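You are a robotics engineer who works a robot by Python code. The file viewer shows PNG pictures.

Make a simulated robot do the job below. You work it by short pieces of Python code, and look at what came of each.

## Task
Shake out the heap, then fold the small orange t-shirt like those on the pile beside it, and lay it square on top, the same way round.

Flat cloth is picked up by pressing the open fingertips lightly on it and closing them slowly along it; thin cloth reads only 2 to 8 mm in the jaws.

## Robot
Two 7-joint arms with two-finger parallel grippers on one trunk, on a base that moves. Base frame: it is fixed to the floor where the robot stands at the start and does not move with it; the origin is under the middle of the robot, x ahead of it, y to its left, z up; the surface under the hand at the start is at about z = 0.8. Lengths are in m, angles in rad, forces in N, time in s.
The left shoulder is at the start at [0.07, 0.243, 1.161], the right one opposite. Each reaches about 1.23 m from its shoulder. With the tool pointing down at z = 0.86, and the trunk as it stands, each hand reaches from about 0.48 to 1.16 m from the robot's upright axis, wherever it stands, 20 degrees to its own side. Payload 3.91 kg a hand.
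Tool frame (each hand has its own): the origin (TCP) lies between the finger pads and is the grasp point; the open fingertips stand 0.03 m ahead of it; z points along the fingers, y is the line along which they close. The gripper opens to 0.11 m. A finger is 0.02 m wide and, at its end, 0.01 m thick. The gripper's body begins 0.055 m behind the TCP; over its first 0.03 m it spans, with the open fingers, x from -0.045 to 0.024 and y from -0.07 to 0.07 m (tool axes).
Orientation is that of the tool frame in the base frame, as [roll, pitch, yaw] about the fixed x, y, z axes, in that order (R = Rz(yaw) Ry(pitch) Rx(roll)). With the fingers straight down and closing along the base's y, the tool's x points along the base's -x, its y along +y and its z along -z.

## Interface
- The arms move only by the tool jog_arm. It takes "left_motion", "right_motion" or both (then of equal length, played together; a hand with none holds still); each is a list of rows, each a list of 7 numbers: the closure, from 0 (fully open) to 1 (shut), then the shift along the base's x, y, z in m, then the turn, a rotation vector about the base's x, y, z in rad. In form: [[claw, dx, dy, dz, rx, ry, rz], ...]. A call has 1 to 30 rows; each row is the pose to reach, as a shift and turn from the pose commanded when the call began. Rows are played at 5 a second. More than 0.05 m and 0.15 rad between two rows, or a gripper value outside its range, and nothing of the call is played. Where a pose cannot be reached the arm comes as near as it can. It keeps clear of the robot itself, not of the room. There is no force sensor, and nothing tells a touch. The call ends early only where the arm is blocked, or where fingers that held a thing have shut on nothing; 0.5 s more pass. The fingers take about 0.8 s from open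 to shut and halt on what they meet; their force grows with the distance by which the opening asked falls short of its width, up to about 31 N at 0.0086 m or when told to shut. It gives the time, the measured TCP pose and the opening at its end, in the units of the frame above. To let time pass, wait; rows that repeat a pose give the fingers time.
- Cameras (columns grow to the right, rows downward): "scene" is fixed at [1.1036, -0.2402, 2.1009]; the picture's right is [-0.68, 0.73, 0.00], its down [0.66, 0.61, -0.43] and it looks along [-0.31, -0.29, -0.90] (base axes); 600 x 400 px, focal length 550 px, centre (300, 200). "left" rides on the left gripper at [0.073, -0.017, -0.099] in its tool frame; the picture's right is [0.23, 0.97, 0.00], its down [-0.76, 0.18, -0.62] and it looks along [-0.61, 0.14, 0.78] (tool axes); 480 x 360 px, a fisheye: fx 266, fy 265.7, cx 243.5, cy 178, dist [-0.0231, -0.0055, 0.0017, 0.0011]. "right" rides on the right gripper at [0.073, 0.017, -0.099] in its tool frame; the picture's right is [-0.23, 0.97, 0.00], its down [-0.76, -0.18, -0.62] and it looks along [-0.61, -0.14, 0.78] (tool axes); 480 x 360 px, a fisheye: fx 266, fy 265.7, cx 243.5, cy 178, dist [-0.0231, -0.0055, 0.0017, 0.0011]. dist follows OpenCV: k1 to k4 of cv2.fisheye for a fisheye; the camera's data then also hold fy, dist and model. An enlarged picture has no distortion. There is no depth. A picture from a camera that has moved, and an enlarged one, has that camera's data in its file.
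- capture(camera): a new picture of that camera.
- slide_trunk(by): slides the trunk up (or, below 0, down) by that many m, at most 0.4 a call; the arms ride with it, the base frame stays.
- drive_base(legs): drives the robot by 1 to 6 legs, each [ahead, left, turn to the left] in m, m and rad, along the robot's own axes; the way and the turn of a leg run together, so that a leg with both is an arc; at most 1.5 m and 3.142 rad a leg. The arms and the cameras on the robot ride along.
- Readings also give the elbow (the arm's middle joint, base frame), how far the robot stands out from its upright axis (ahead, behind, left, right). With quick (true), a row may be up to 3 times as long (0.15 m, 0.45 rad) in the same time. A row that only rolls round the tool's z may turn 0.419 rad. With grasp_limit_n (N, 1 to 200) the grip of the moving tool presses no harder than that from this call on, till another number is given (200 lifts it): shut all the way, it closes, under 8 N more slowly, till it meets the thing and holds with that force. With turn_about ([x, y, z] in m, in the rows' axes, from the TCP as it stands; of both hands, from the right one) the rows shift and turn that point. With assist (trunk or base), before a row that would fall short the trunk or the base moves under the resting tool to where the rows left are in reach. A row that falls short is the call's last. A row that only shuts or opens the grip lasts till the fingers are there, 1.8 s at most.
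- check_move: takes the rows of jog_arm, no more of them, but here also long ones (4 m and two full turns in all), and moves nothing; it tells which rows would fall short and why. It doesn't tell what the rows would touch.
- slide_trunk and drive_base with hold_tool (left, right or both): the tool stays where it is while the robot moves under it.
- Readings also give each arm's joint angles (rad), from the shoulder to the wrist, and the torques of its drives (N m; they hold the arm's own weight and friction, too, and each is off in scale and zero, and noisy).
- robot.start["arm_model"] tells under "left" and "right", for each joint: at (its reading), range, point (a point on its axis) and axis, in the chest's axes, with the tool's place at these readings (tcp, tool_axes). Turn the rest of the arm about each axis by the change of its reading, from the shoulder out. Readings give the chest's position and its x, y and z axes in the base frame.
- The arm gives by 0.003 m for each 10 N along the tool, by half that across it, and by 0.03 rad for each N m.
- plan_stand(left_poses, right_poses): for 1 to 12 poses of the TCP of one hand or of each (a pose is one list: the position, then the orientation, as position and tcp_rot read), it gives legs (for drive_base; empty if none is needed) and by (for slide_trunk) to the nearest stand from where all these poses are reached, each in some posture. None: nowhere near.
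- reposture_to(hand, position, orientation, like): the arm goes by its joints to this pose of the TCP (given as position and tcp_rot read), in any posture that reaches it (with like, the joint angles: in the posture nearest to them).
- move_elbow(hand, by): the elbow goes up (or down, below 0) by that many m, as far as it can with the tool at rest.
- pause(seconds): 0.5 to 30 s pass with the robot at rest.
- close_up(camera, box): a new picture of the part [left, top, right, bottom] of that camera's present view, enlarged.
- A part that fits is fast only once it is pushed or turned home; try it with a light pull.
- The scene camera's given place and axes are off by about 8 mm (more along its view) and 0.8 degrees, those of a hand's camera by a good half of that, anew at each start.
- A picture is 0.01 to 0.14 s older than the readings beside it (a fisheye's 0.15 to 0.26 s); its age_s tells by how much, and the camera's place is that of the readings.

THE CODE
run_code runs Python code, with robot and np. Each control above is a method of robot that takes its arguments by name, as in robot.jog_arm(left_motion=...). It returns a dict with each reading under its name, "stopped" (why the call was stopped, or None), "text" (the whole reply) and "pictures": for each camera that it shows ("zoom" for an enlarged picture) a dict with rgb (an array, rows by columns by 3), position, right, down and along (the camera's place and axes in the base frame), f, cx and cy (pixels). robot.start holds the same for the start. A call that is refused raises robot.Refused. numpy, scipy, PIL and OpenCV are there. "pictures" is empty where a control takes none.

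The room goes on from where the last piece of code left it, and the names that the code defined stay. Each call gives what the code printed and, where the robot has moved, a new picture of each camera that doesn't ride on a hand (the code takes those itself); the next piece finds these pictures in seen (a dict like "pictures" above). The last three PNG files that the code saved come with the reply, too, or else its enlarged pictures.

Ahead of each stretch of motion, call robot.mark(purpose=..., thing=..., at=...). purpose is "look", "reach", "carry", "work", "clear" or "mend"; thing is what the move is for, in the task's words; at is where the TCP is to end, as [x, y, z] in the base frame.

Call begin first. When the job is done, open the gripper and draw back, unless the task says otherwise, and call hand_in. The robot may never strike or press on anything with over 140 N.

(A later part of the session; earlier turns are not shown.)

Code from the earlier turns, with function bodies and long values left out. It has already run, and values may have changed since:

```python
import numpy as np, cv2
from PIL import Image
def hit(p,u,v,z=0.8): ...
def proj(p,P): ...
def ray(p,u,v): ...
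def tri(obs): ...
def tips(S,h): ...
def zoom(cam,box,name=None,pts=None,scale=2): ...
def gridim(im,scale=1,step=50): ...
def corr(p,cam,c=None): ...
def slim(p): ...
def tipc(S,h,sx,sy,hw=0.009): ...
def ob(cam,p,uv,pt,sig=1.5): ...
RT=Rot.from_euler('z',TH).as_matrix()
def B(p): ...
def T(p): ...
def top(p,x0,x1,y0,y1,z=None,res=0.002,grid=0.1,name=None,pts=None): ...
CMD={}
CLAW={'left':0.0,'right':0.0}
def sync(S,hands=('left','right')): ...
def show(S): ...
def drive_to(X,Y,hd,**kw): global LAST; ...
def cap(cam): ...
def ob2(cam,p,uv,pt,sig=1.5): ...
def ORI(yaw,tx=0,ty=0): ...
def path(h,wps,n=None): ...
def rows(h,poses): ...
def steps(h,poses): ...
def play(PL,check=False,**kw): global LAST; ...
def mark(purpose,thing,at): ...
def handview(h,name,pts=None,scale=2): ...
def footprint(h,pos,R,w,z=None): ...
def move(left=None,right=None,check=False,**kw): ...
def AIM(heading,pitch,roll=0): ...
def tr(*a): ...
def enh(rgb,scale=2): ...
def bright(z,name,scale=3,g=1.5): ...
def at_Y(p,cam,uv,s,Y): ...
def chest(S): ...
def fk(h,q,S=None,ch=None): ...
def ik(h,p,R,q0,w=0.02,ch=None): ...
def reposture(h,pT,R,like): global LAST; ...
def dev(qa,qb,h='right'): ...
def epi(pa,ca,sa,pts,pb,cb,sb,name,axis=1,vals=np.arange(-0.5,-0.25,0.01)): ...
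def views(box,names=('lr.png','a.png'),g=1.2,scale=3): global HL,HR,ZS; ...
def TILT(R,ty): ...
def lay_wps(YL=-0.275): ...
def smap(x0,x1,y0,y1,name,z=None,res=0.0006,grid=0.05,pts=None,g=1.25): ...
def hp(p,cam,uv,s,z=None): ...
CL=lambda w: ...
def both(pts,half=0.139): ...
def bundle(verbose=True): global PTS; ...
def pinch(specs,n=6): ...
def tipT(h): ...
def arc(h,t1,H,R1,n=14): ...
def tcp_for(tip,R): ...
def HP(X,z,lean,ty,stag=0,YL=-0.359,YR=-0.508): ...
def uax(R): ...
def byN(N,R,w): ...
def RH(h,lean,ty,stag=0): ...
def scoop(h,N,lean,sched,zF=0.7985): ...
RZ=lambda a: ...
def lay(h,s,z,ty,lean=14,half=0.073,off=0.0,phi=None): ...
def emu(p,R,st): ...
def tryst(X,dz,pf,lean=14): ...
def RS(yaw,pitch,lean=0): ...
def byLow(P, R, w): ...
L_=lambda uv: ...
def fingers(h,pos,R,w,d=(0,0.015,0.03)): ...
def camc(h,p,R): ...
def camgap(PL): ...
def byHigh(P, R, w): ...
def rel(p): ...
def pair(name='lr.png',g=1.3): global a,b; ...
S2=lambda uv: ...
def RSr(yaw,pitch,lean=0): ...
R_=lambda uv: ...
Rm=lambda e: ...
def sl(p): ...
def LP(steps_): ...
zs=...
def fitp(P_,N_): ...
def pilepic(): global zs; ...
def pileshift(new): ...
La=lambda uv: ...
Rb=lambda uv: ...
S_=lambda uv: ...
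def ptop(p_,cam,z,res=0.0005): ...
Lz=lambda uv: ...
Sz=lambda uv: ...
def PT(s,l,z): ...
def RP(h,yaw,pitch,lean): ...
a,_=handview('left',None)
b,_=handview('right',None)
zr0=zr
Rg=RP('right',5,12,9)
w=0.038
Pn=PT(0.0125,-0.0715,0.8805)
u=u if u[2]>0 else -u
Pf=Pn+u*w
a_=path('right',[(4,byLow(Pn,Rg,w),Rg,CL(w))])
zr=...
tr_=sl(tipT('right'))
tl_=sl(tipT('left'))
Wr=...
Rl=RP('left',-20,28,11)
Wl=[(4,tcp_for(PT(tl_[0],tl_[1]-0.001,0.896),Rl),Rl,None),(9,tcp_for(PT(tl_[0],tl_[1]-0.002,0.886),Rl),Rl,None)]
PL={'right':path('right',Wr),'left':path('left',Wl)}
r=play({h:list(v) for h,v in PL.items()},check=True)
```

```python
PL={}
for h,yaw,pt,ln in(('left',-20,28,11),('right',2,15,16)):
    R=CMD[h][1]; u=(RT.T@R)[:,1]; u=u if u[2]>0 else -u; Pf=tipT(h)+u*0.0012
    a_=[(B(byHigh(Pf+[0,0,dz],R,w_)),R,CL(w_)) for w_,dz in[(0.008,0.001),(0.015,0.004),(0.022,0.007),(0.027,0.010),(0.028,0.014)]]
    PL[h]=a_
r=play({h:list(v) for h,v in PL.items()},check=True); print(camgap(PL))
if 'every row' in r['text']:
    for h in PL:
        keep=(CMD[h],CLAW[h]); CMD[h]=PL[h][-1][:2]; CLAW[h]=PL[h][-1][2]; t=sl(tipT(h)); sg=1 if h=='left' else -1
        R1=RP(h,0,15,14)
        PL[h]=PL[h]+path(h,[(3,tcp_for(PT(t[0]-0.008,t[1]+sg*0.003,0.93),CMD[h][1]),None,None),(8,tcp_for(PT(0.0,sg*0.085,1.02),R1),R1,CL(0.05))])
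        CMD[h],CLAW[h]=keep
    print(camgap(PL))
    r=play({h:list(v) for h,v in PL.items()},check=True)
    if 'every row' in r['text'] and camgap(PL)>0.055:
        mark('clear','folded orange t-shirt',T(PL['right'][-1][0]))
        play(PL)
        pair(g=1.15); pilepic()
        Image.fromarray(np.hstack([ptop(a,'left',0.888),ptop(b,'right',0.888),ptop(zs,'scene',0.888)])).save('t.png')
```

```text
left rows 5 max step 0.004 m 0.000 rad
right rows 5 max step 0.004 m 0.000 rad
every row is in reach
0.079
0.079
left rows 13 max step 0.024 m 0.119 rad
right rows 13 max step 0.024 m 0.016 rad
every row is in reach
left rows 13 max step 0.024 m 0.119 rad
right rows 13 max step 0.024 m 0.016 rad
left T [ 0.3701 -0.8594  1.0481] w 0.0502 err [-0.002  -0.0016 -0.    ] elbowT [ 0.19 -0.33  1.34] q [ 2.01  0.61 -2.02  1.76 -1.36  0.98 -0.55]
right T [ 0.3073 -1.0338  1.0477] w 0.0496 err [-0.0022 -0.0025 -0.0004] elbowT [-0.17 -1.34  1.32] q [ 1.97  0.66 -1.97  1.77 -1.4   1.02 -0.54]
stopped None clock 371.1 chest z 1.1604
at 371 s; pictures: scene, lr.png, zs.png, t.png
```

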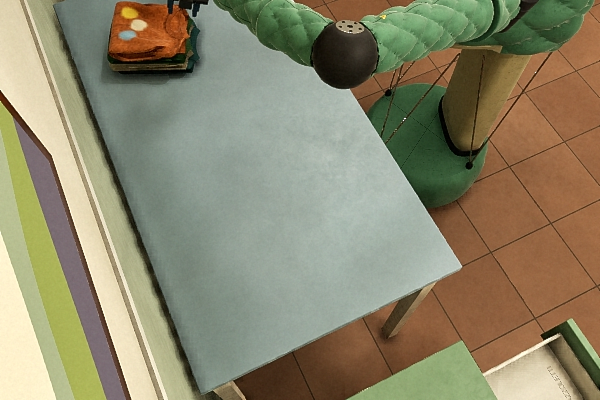

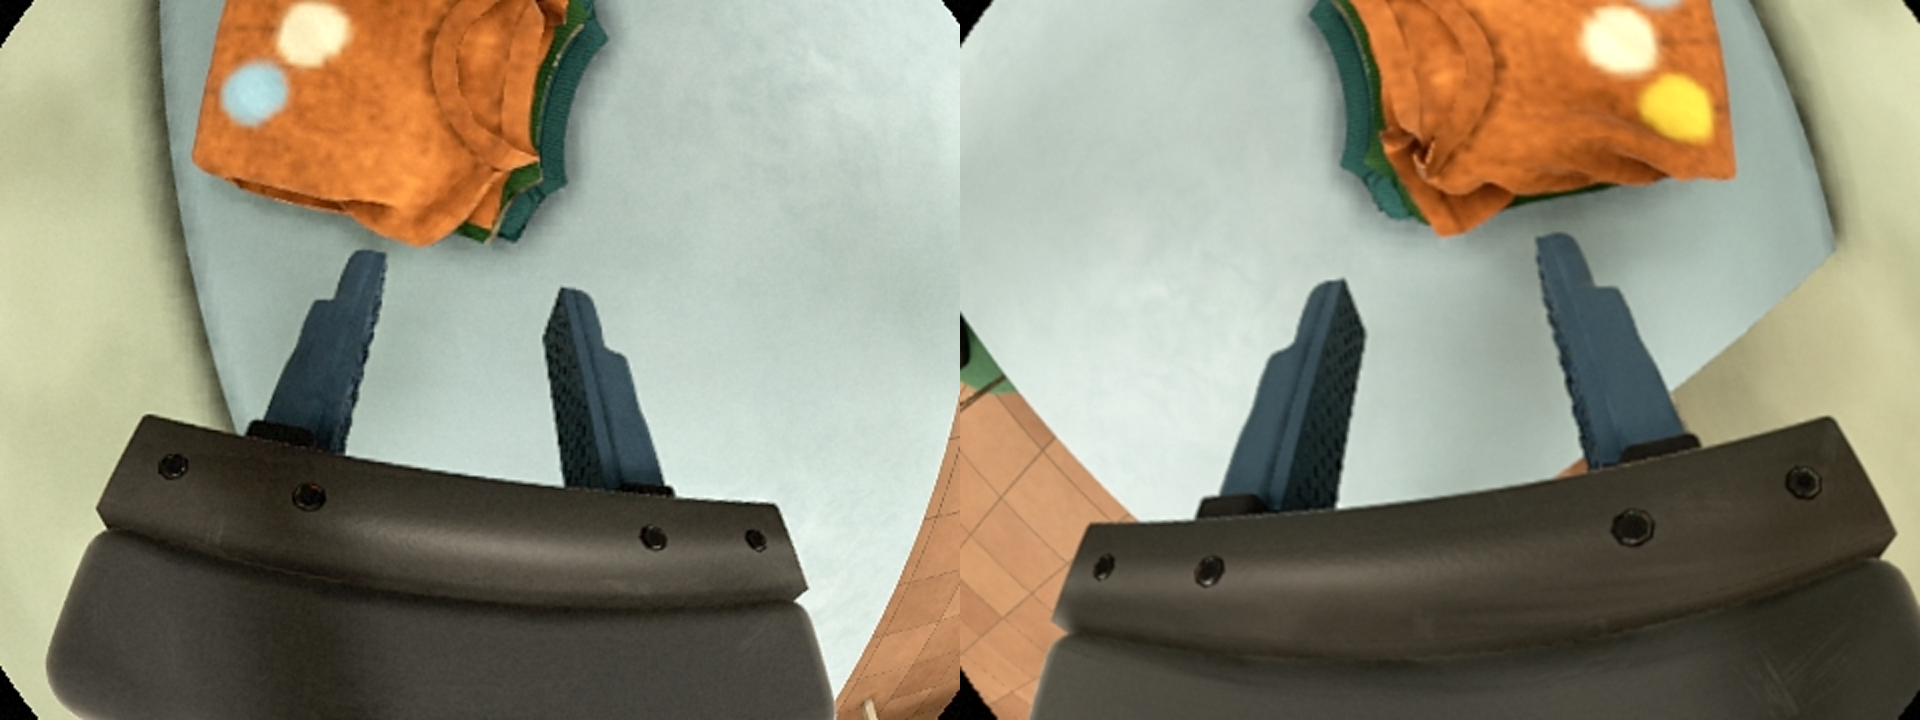

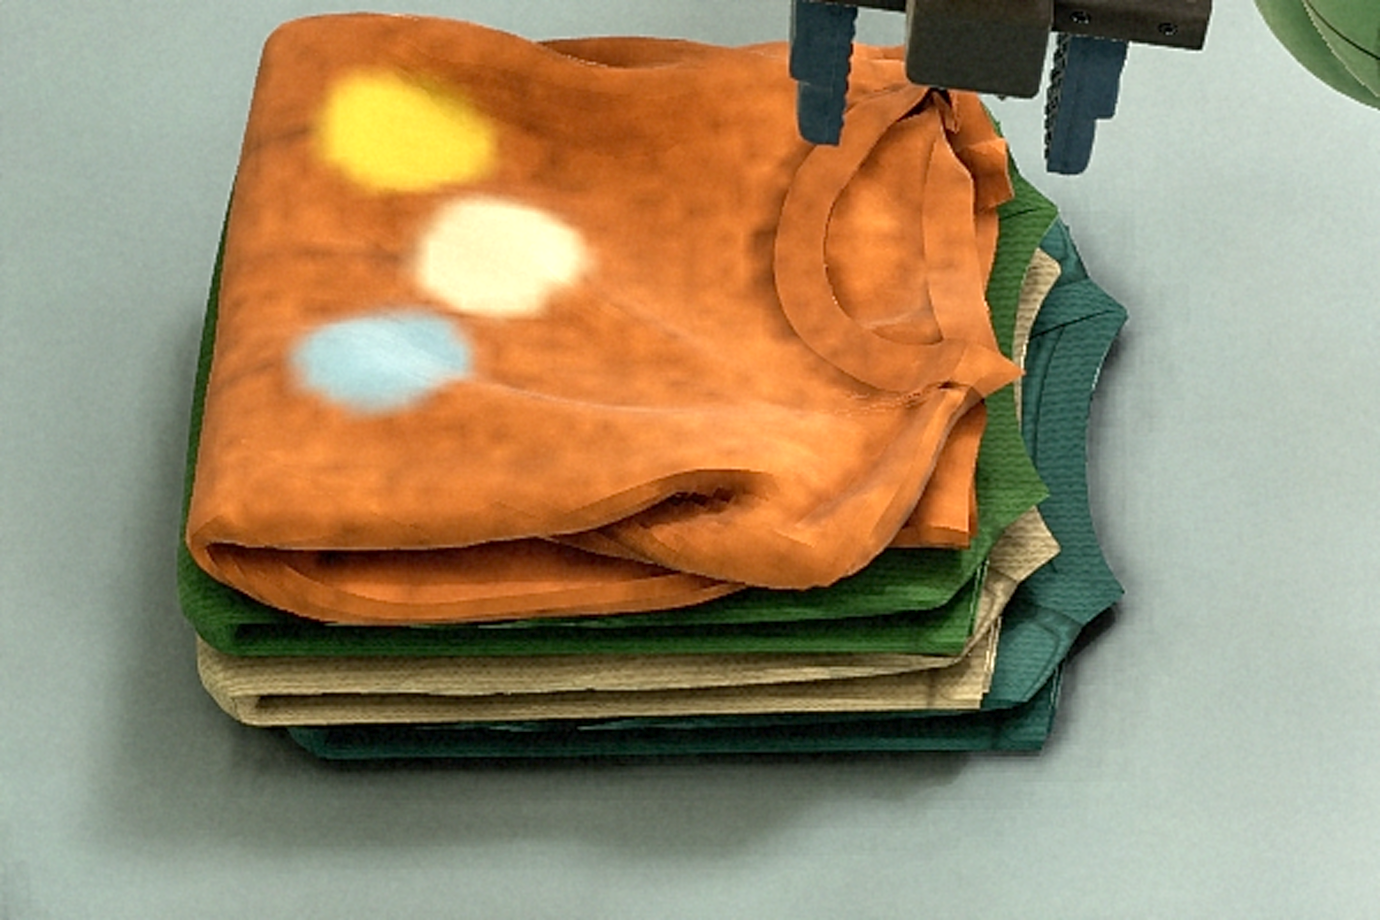

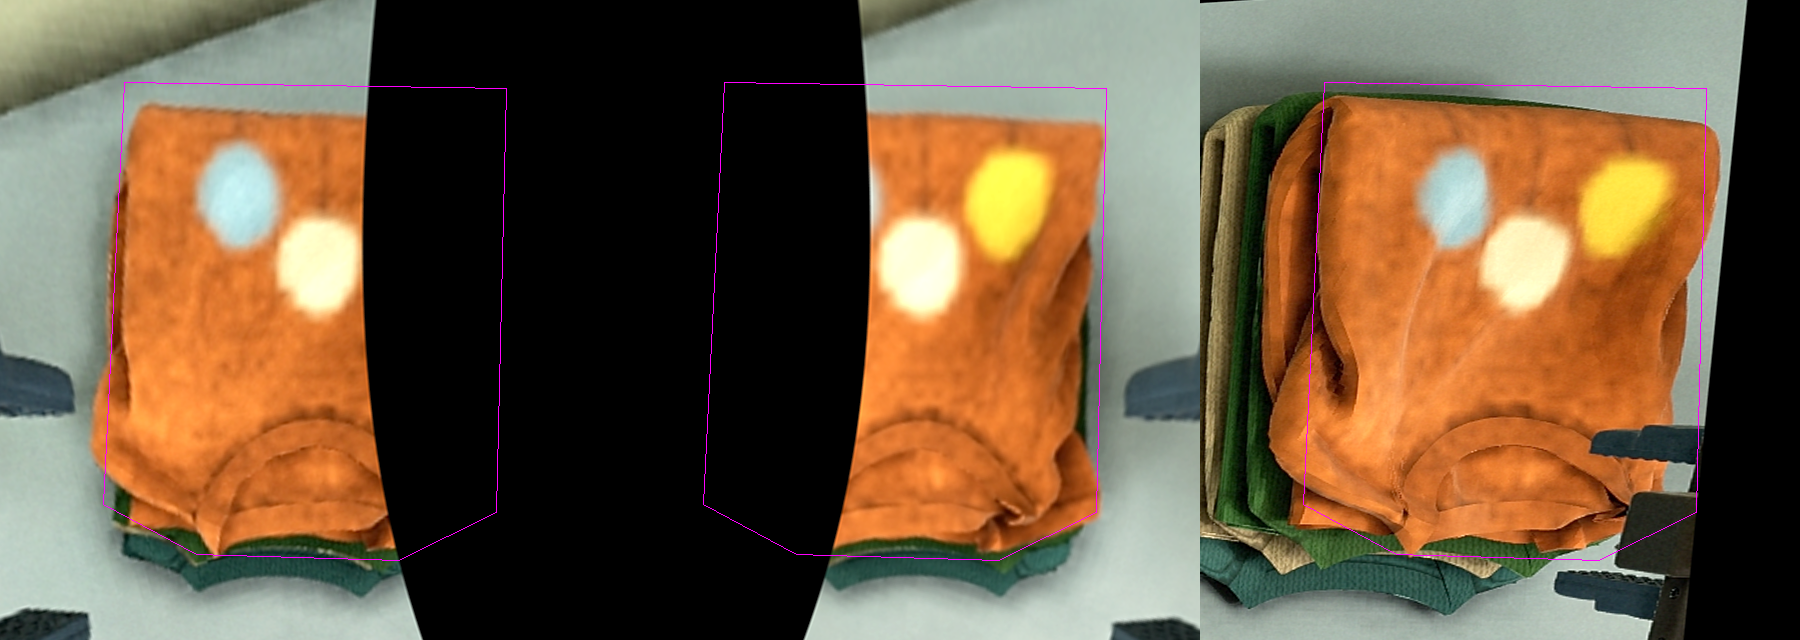

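```python
La=lambda uv:(a,'left',2,uv); Rb=lambda uv:(b,'right',2,uv); S_=lambda uv:(zs,'scene',2.3,uv)
for nm,obs in [('yellow',[Rb((716,108)),S_((407,133))]),('cream',[Rb((659,40)),La((314,34)),S_((499,257))]),('blue',[La((255,93)),S_((381,360))]),('foldL',[La((194,160)),S_((188,540))]),('foldR',[Rb((774,177)),S_((272,30))]),('collar tip L',[La((541,160)),S_((1024,372))]),('collar tip R',[Rb((466,172)),S_((938,92))]),('shoulder L',[La((425,246)),S_((820,588))]),('hem L',[La((494,227)),S_((969,548))]),('pleat',[La((370,203)),S_((720,470))]),('neck front',[La((432,70)),Rb((535,70)),S_((776,255))])]:
    p,e=tr(*obs); print(nm,sl(p),e)
print('hem R',sl(hp(b,'right',(485,236),2,0.868)))
pileshift({'green slot':(235,631),'beige slot':(259,702),'teal hem':(1044,749),'green tipL':(1048,494),'green tipR':(1059,212),'teal tipR':(1128,317)})
zr=zoom('right',[170,10,400,130]); bright(zr,'zr.png',2,1.25)
zl=zoom('left',[80,0,310,130]); bright(zl,'zl.png',2,1.25)
```

```text
yellow [ 0.174  -0.0544  0.894 ] [0.0009 0.0009]
cream [ 0.1472 -0.0099  0.888 ] [0.0006 0.002  0.0021]
blue [0.1771 0.0307 0.894 ] [0.0018 0.0018]
foldL [0.2318 0.0793 0.883 ] [0.0019 0.0019]
foldR [ 0.2154 -0.1011  0.891 ] [0.0005 0.0005]
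collar tip L [0.0016 0.0426 0.885 ] [0.001 0.001]
collar tip R [ 0.0246 -0.065   0.885 ] [0.0011 0.0011]
shoulder L [0.0581 0.1067 0.876 ] [0.0031 0.0031]
hem L [0.0203 0.0877 0.867 ] [0.0012 0.0012]
pleat [0.0834 0.084  0.901 ] [0.0001 0.0001]
neck front [ 0.0722 -0.0084  0.879 ] [0.0133 0.0107 0.0036]
hem R [ 0.0276 -0.1034  0.868 ]
green slot [ 0.0026 -0.0077]
beige slot [ 0.0028 -0.0074]
teal hem [-0.0095 -0.0001]
green tipL [0.0017 0.0002]
green tipR [-0.002   0.0003]
teal tipR [-0.0095 -0.0002]
at 371 s; pictures: zr.png, zl.png
```

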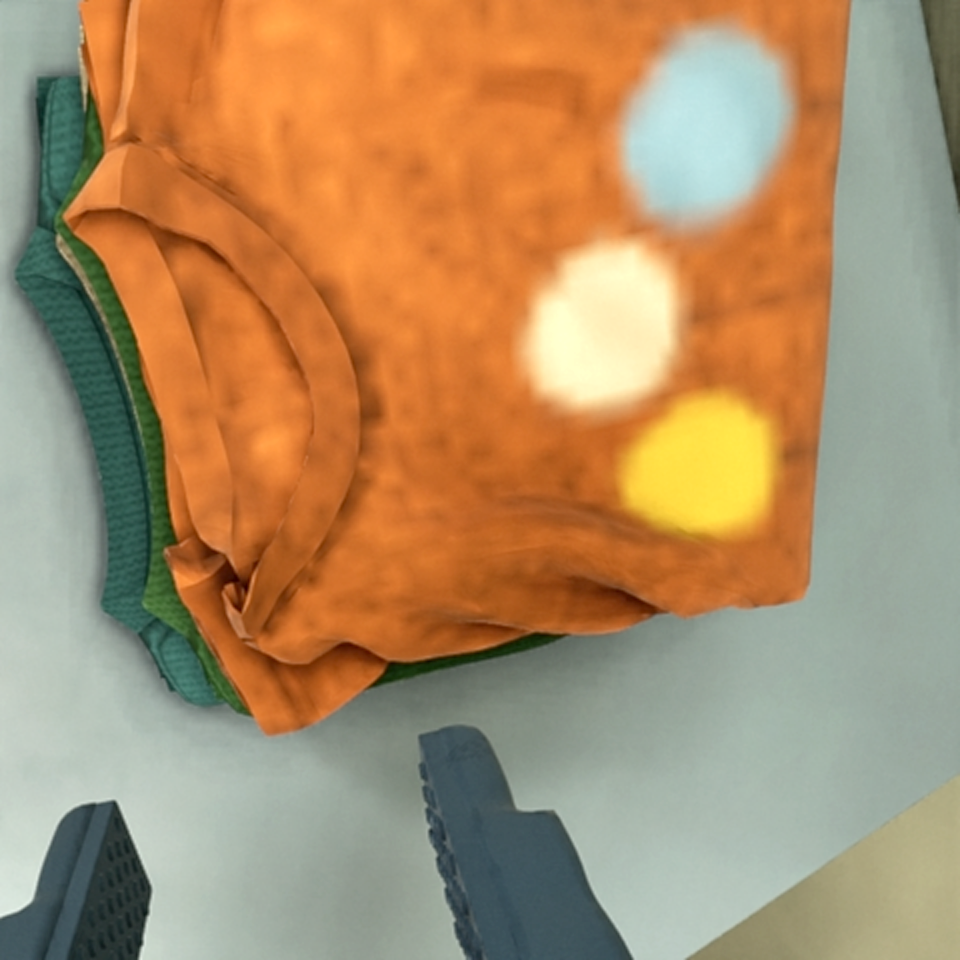

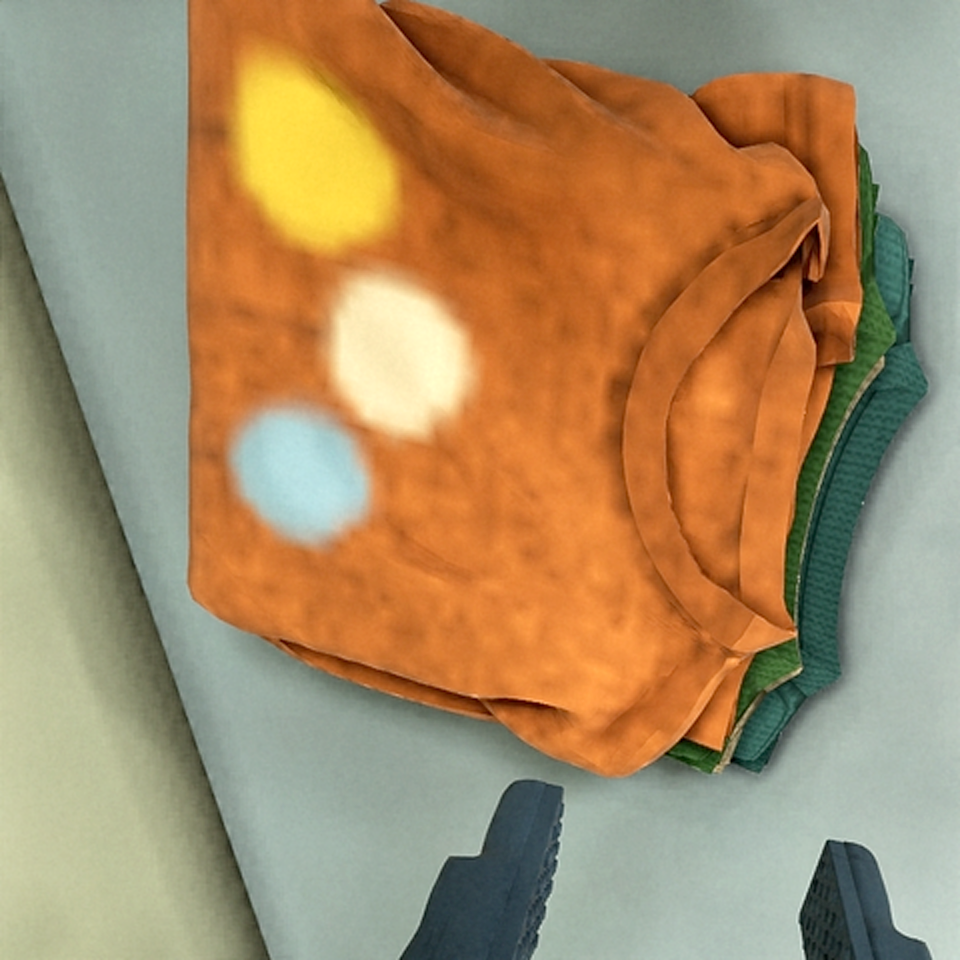

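```python
W={h:[(9,tcp_for(PT(-0.17,sg*0.14,1.07),RP(h,0,12,12)),RP(h,0,12,12),0.0)] for h,sg in(('left',1),('right',-1))}
r=move(**W,check=True)
if 'every row' in r['text']:
    mark('clear','folded orange t-shirt',W['right'][-1][1])
    move(**W); pilepic()
    Image.fromarray(ptop(zs,'scene',0.888,0.0004)).save('t.png')
```

```text
left rows 9 max step 0.029 m 0.010 rad
right rows 9 max step 0.029 m 0.010 rad
every row is in reach
left rows 9 max step 0.029 m 0.010 rad
right rows 9 max step 0.029 m 0.010 rad
left T [ 0.2306 -0.7505  1.0987] w 0.1094 err [-0.0013 -0.0011 -0.    ] elbowT [ 0.13 -0.21  1.37] q [ 2.19  0.83 -2.04  2.13 -1.34  1.09 -0.39]
right T [ 0.13   -1.0276  1.0981] w 0.1098 err [-0.0028 -0.0029 -0.0006] elbowT [-0.29 -1.39  1.34] q [ 2.13  0.88 -1.97  2.14 -1.38  1.15 -0.38]
stopped None clock 373.2 chest z 1.1599
at 373 s; pictures: scene, zs.png, t.png
```

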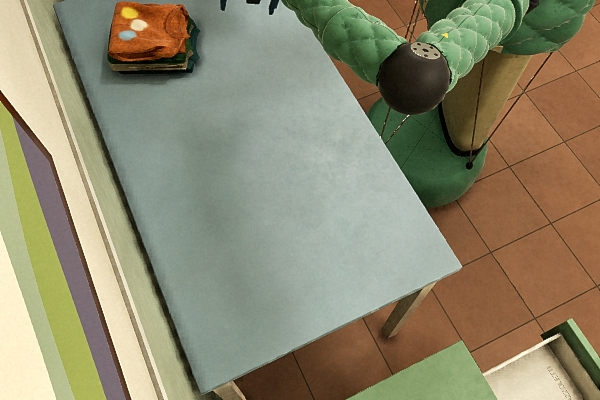

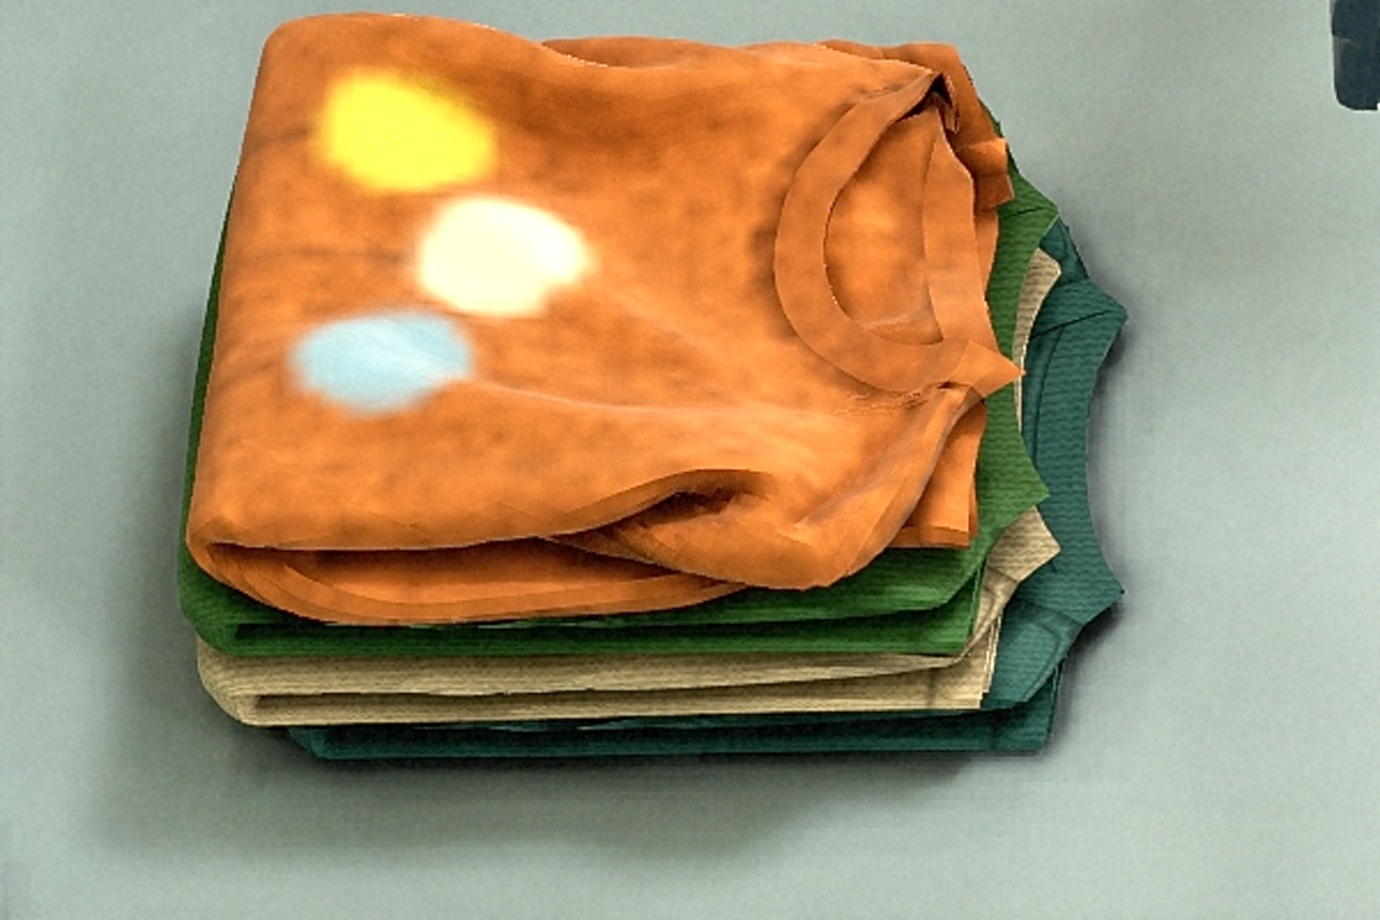

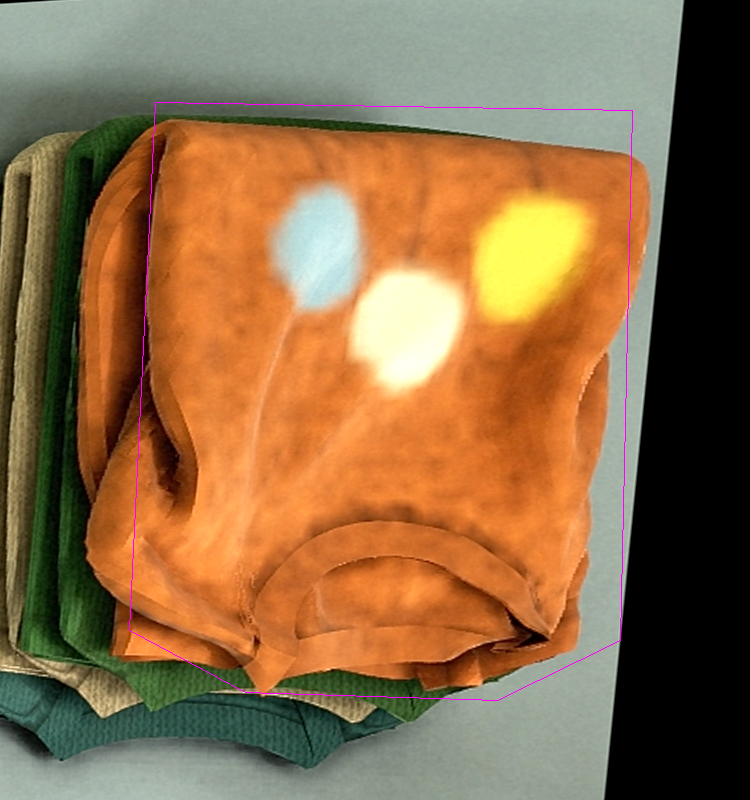

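Request:
hand_in()

```text
Handed in.
```

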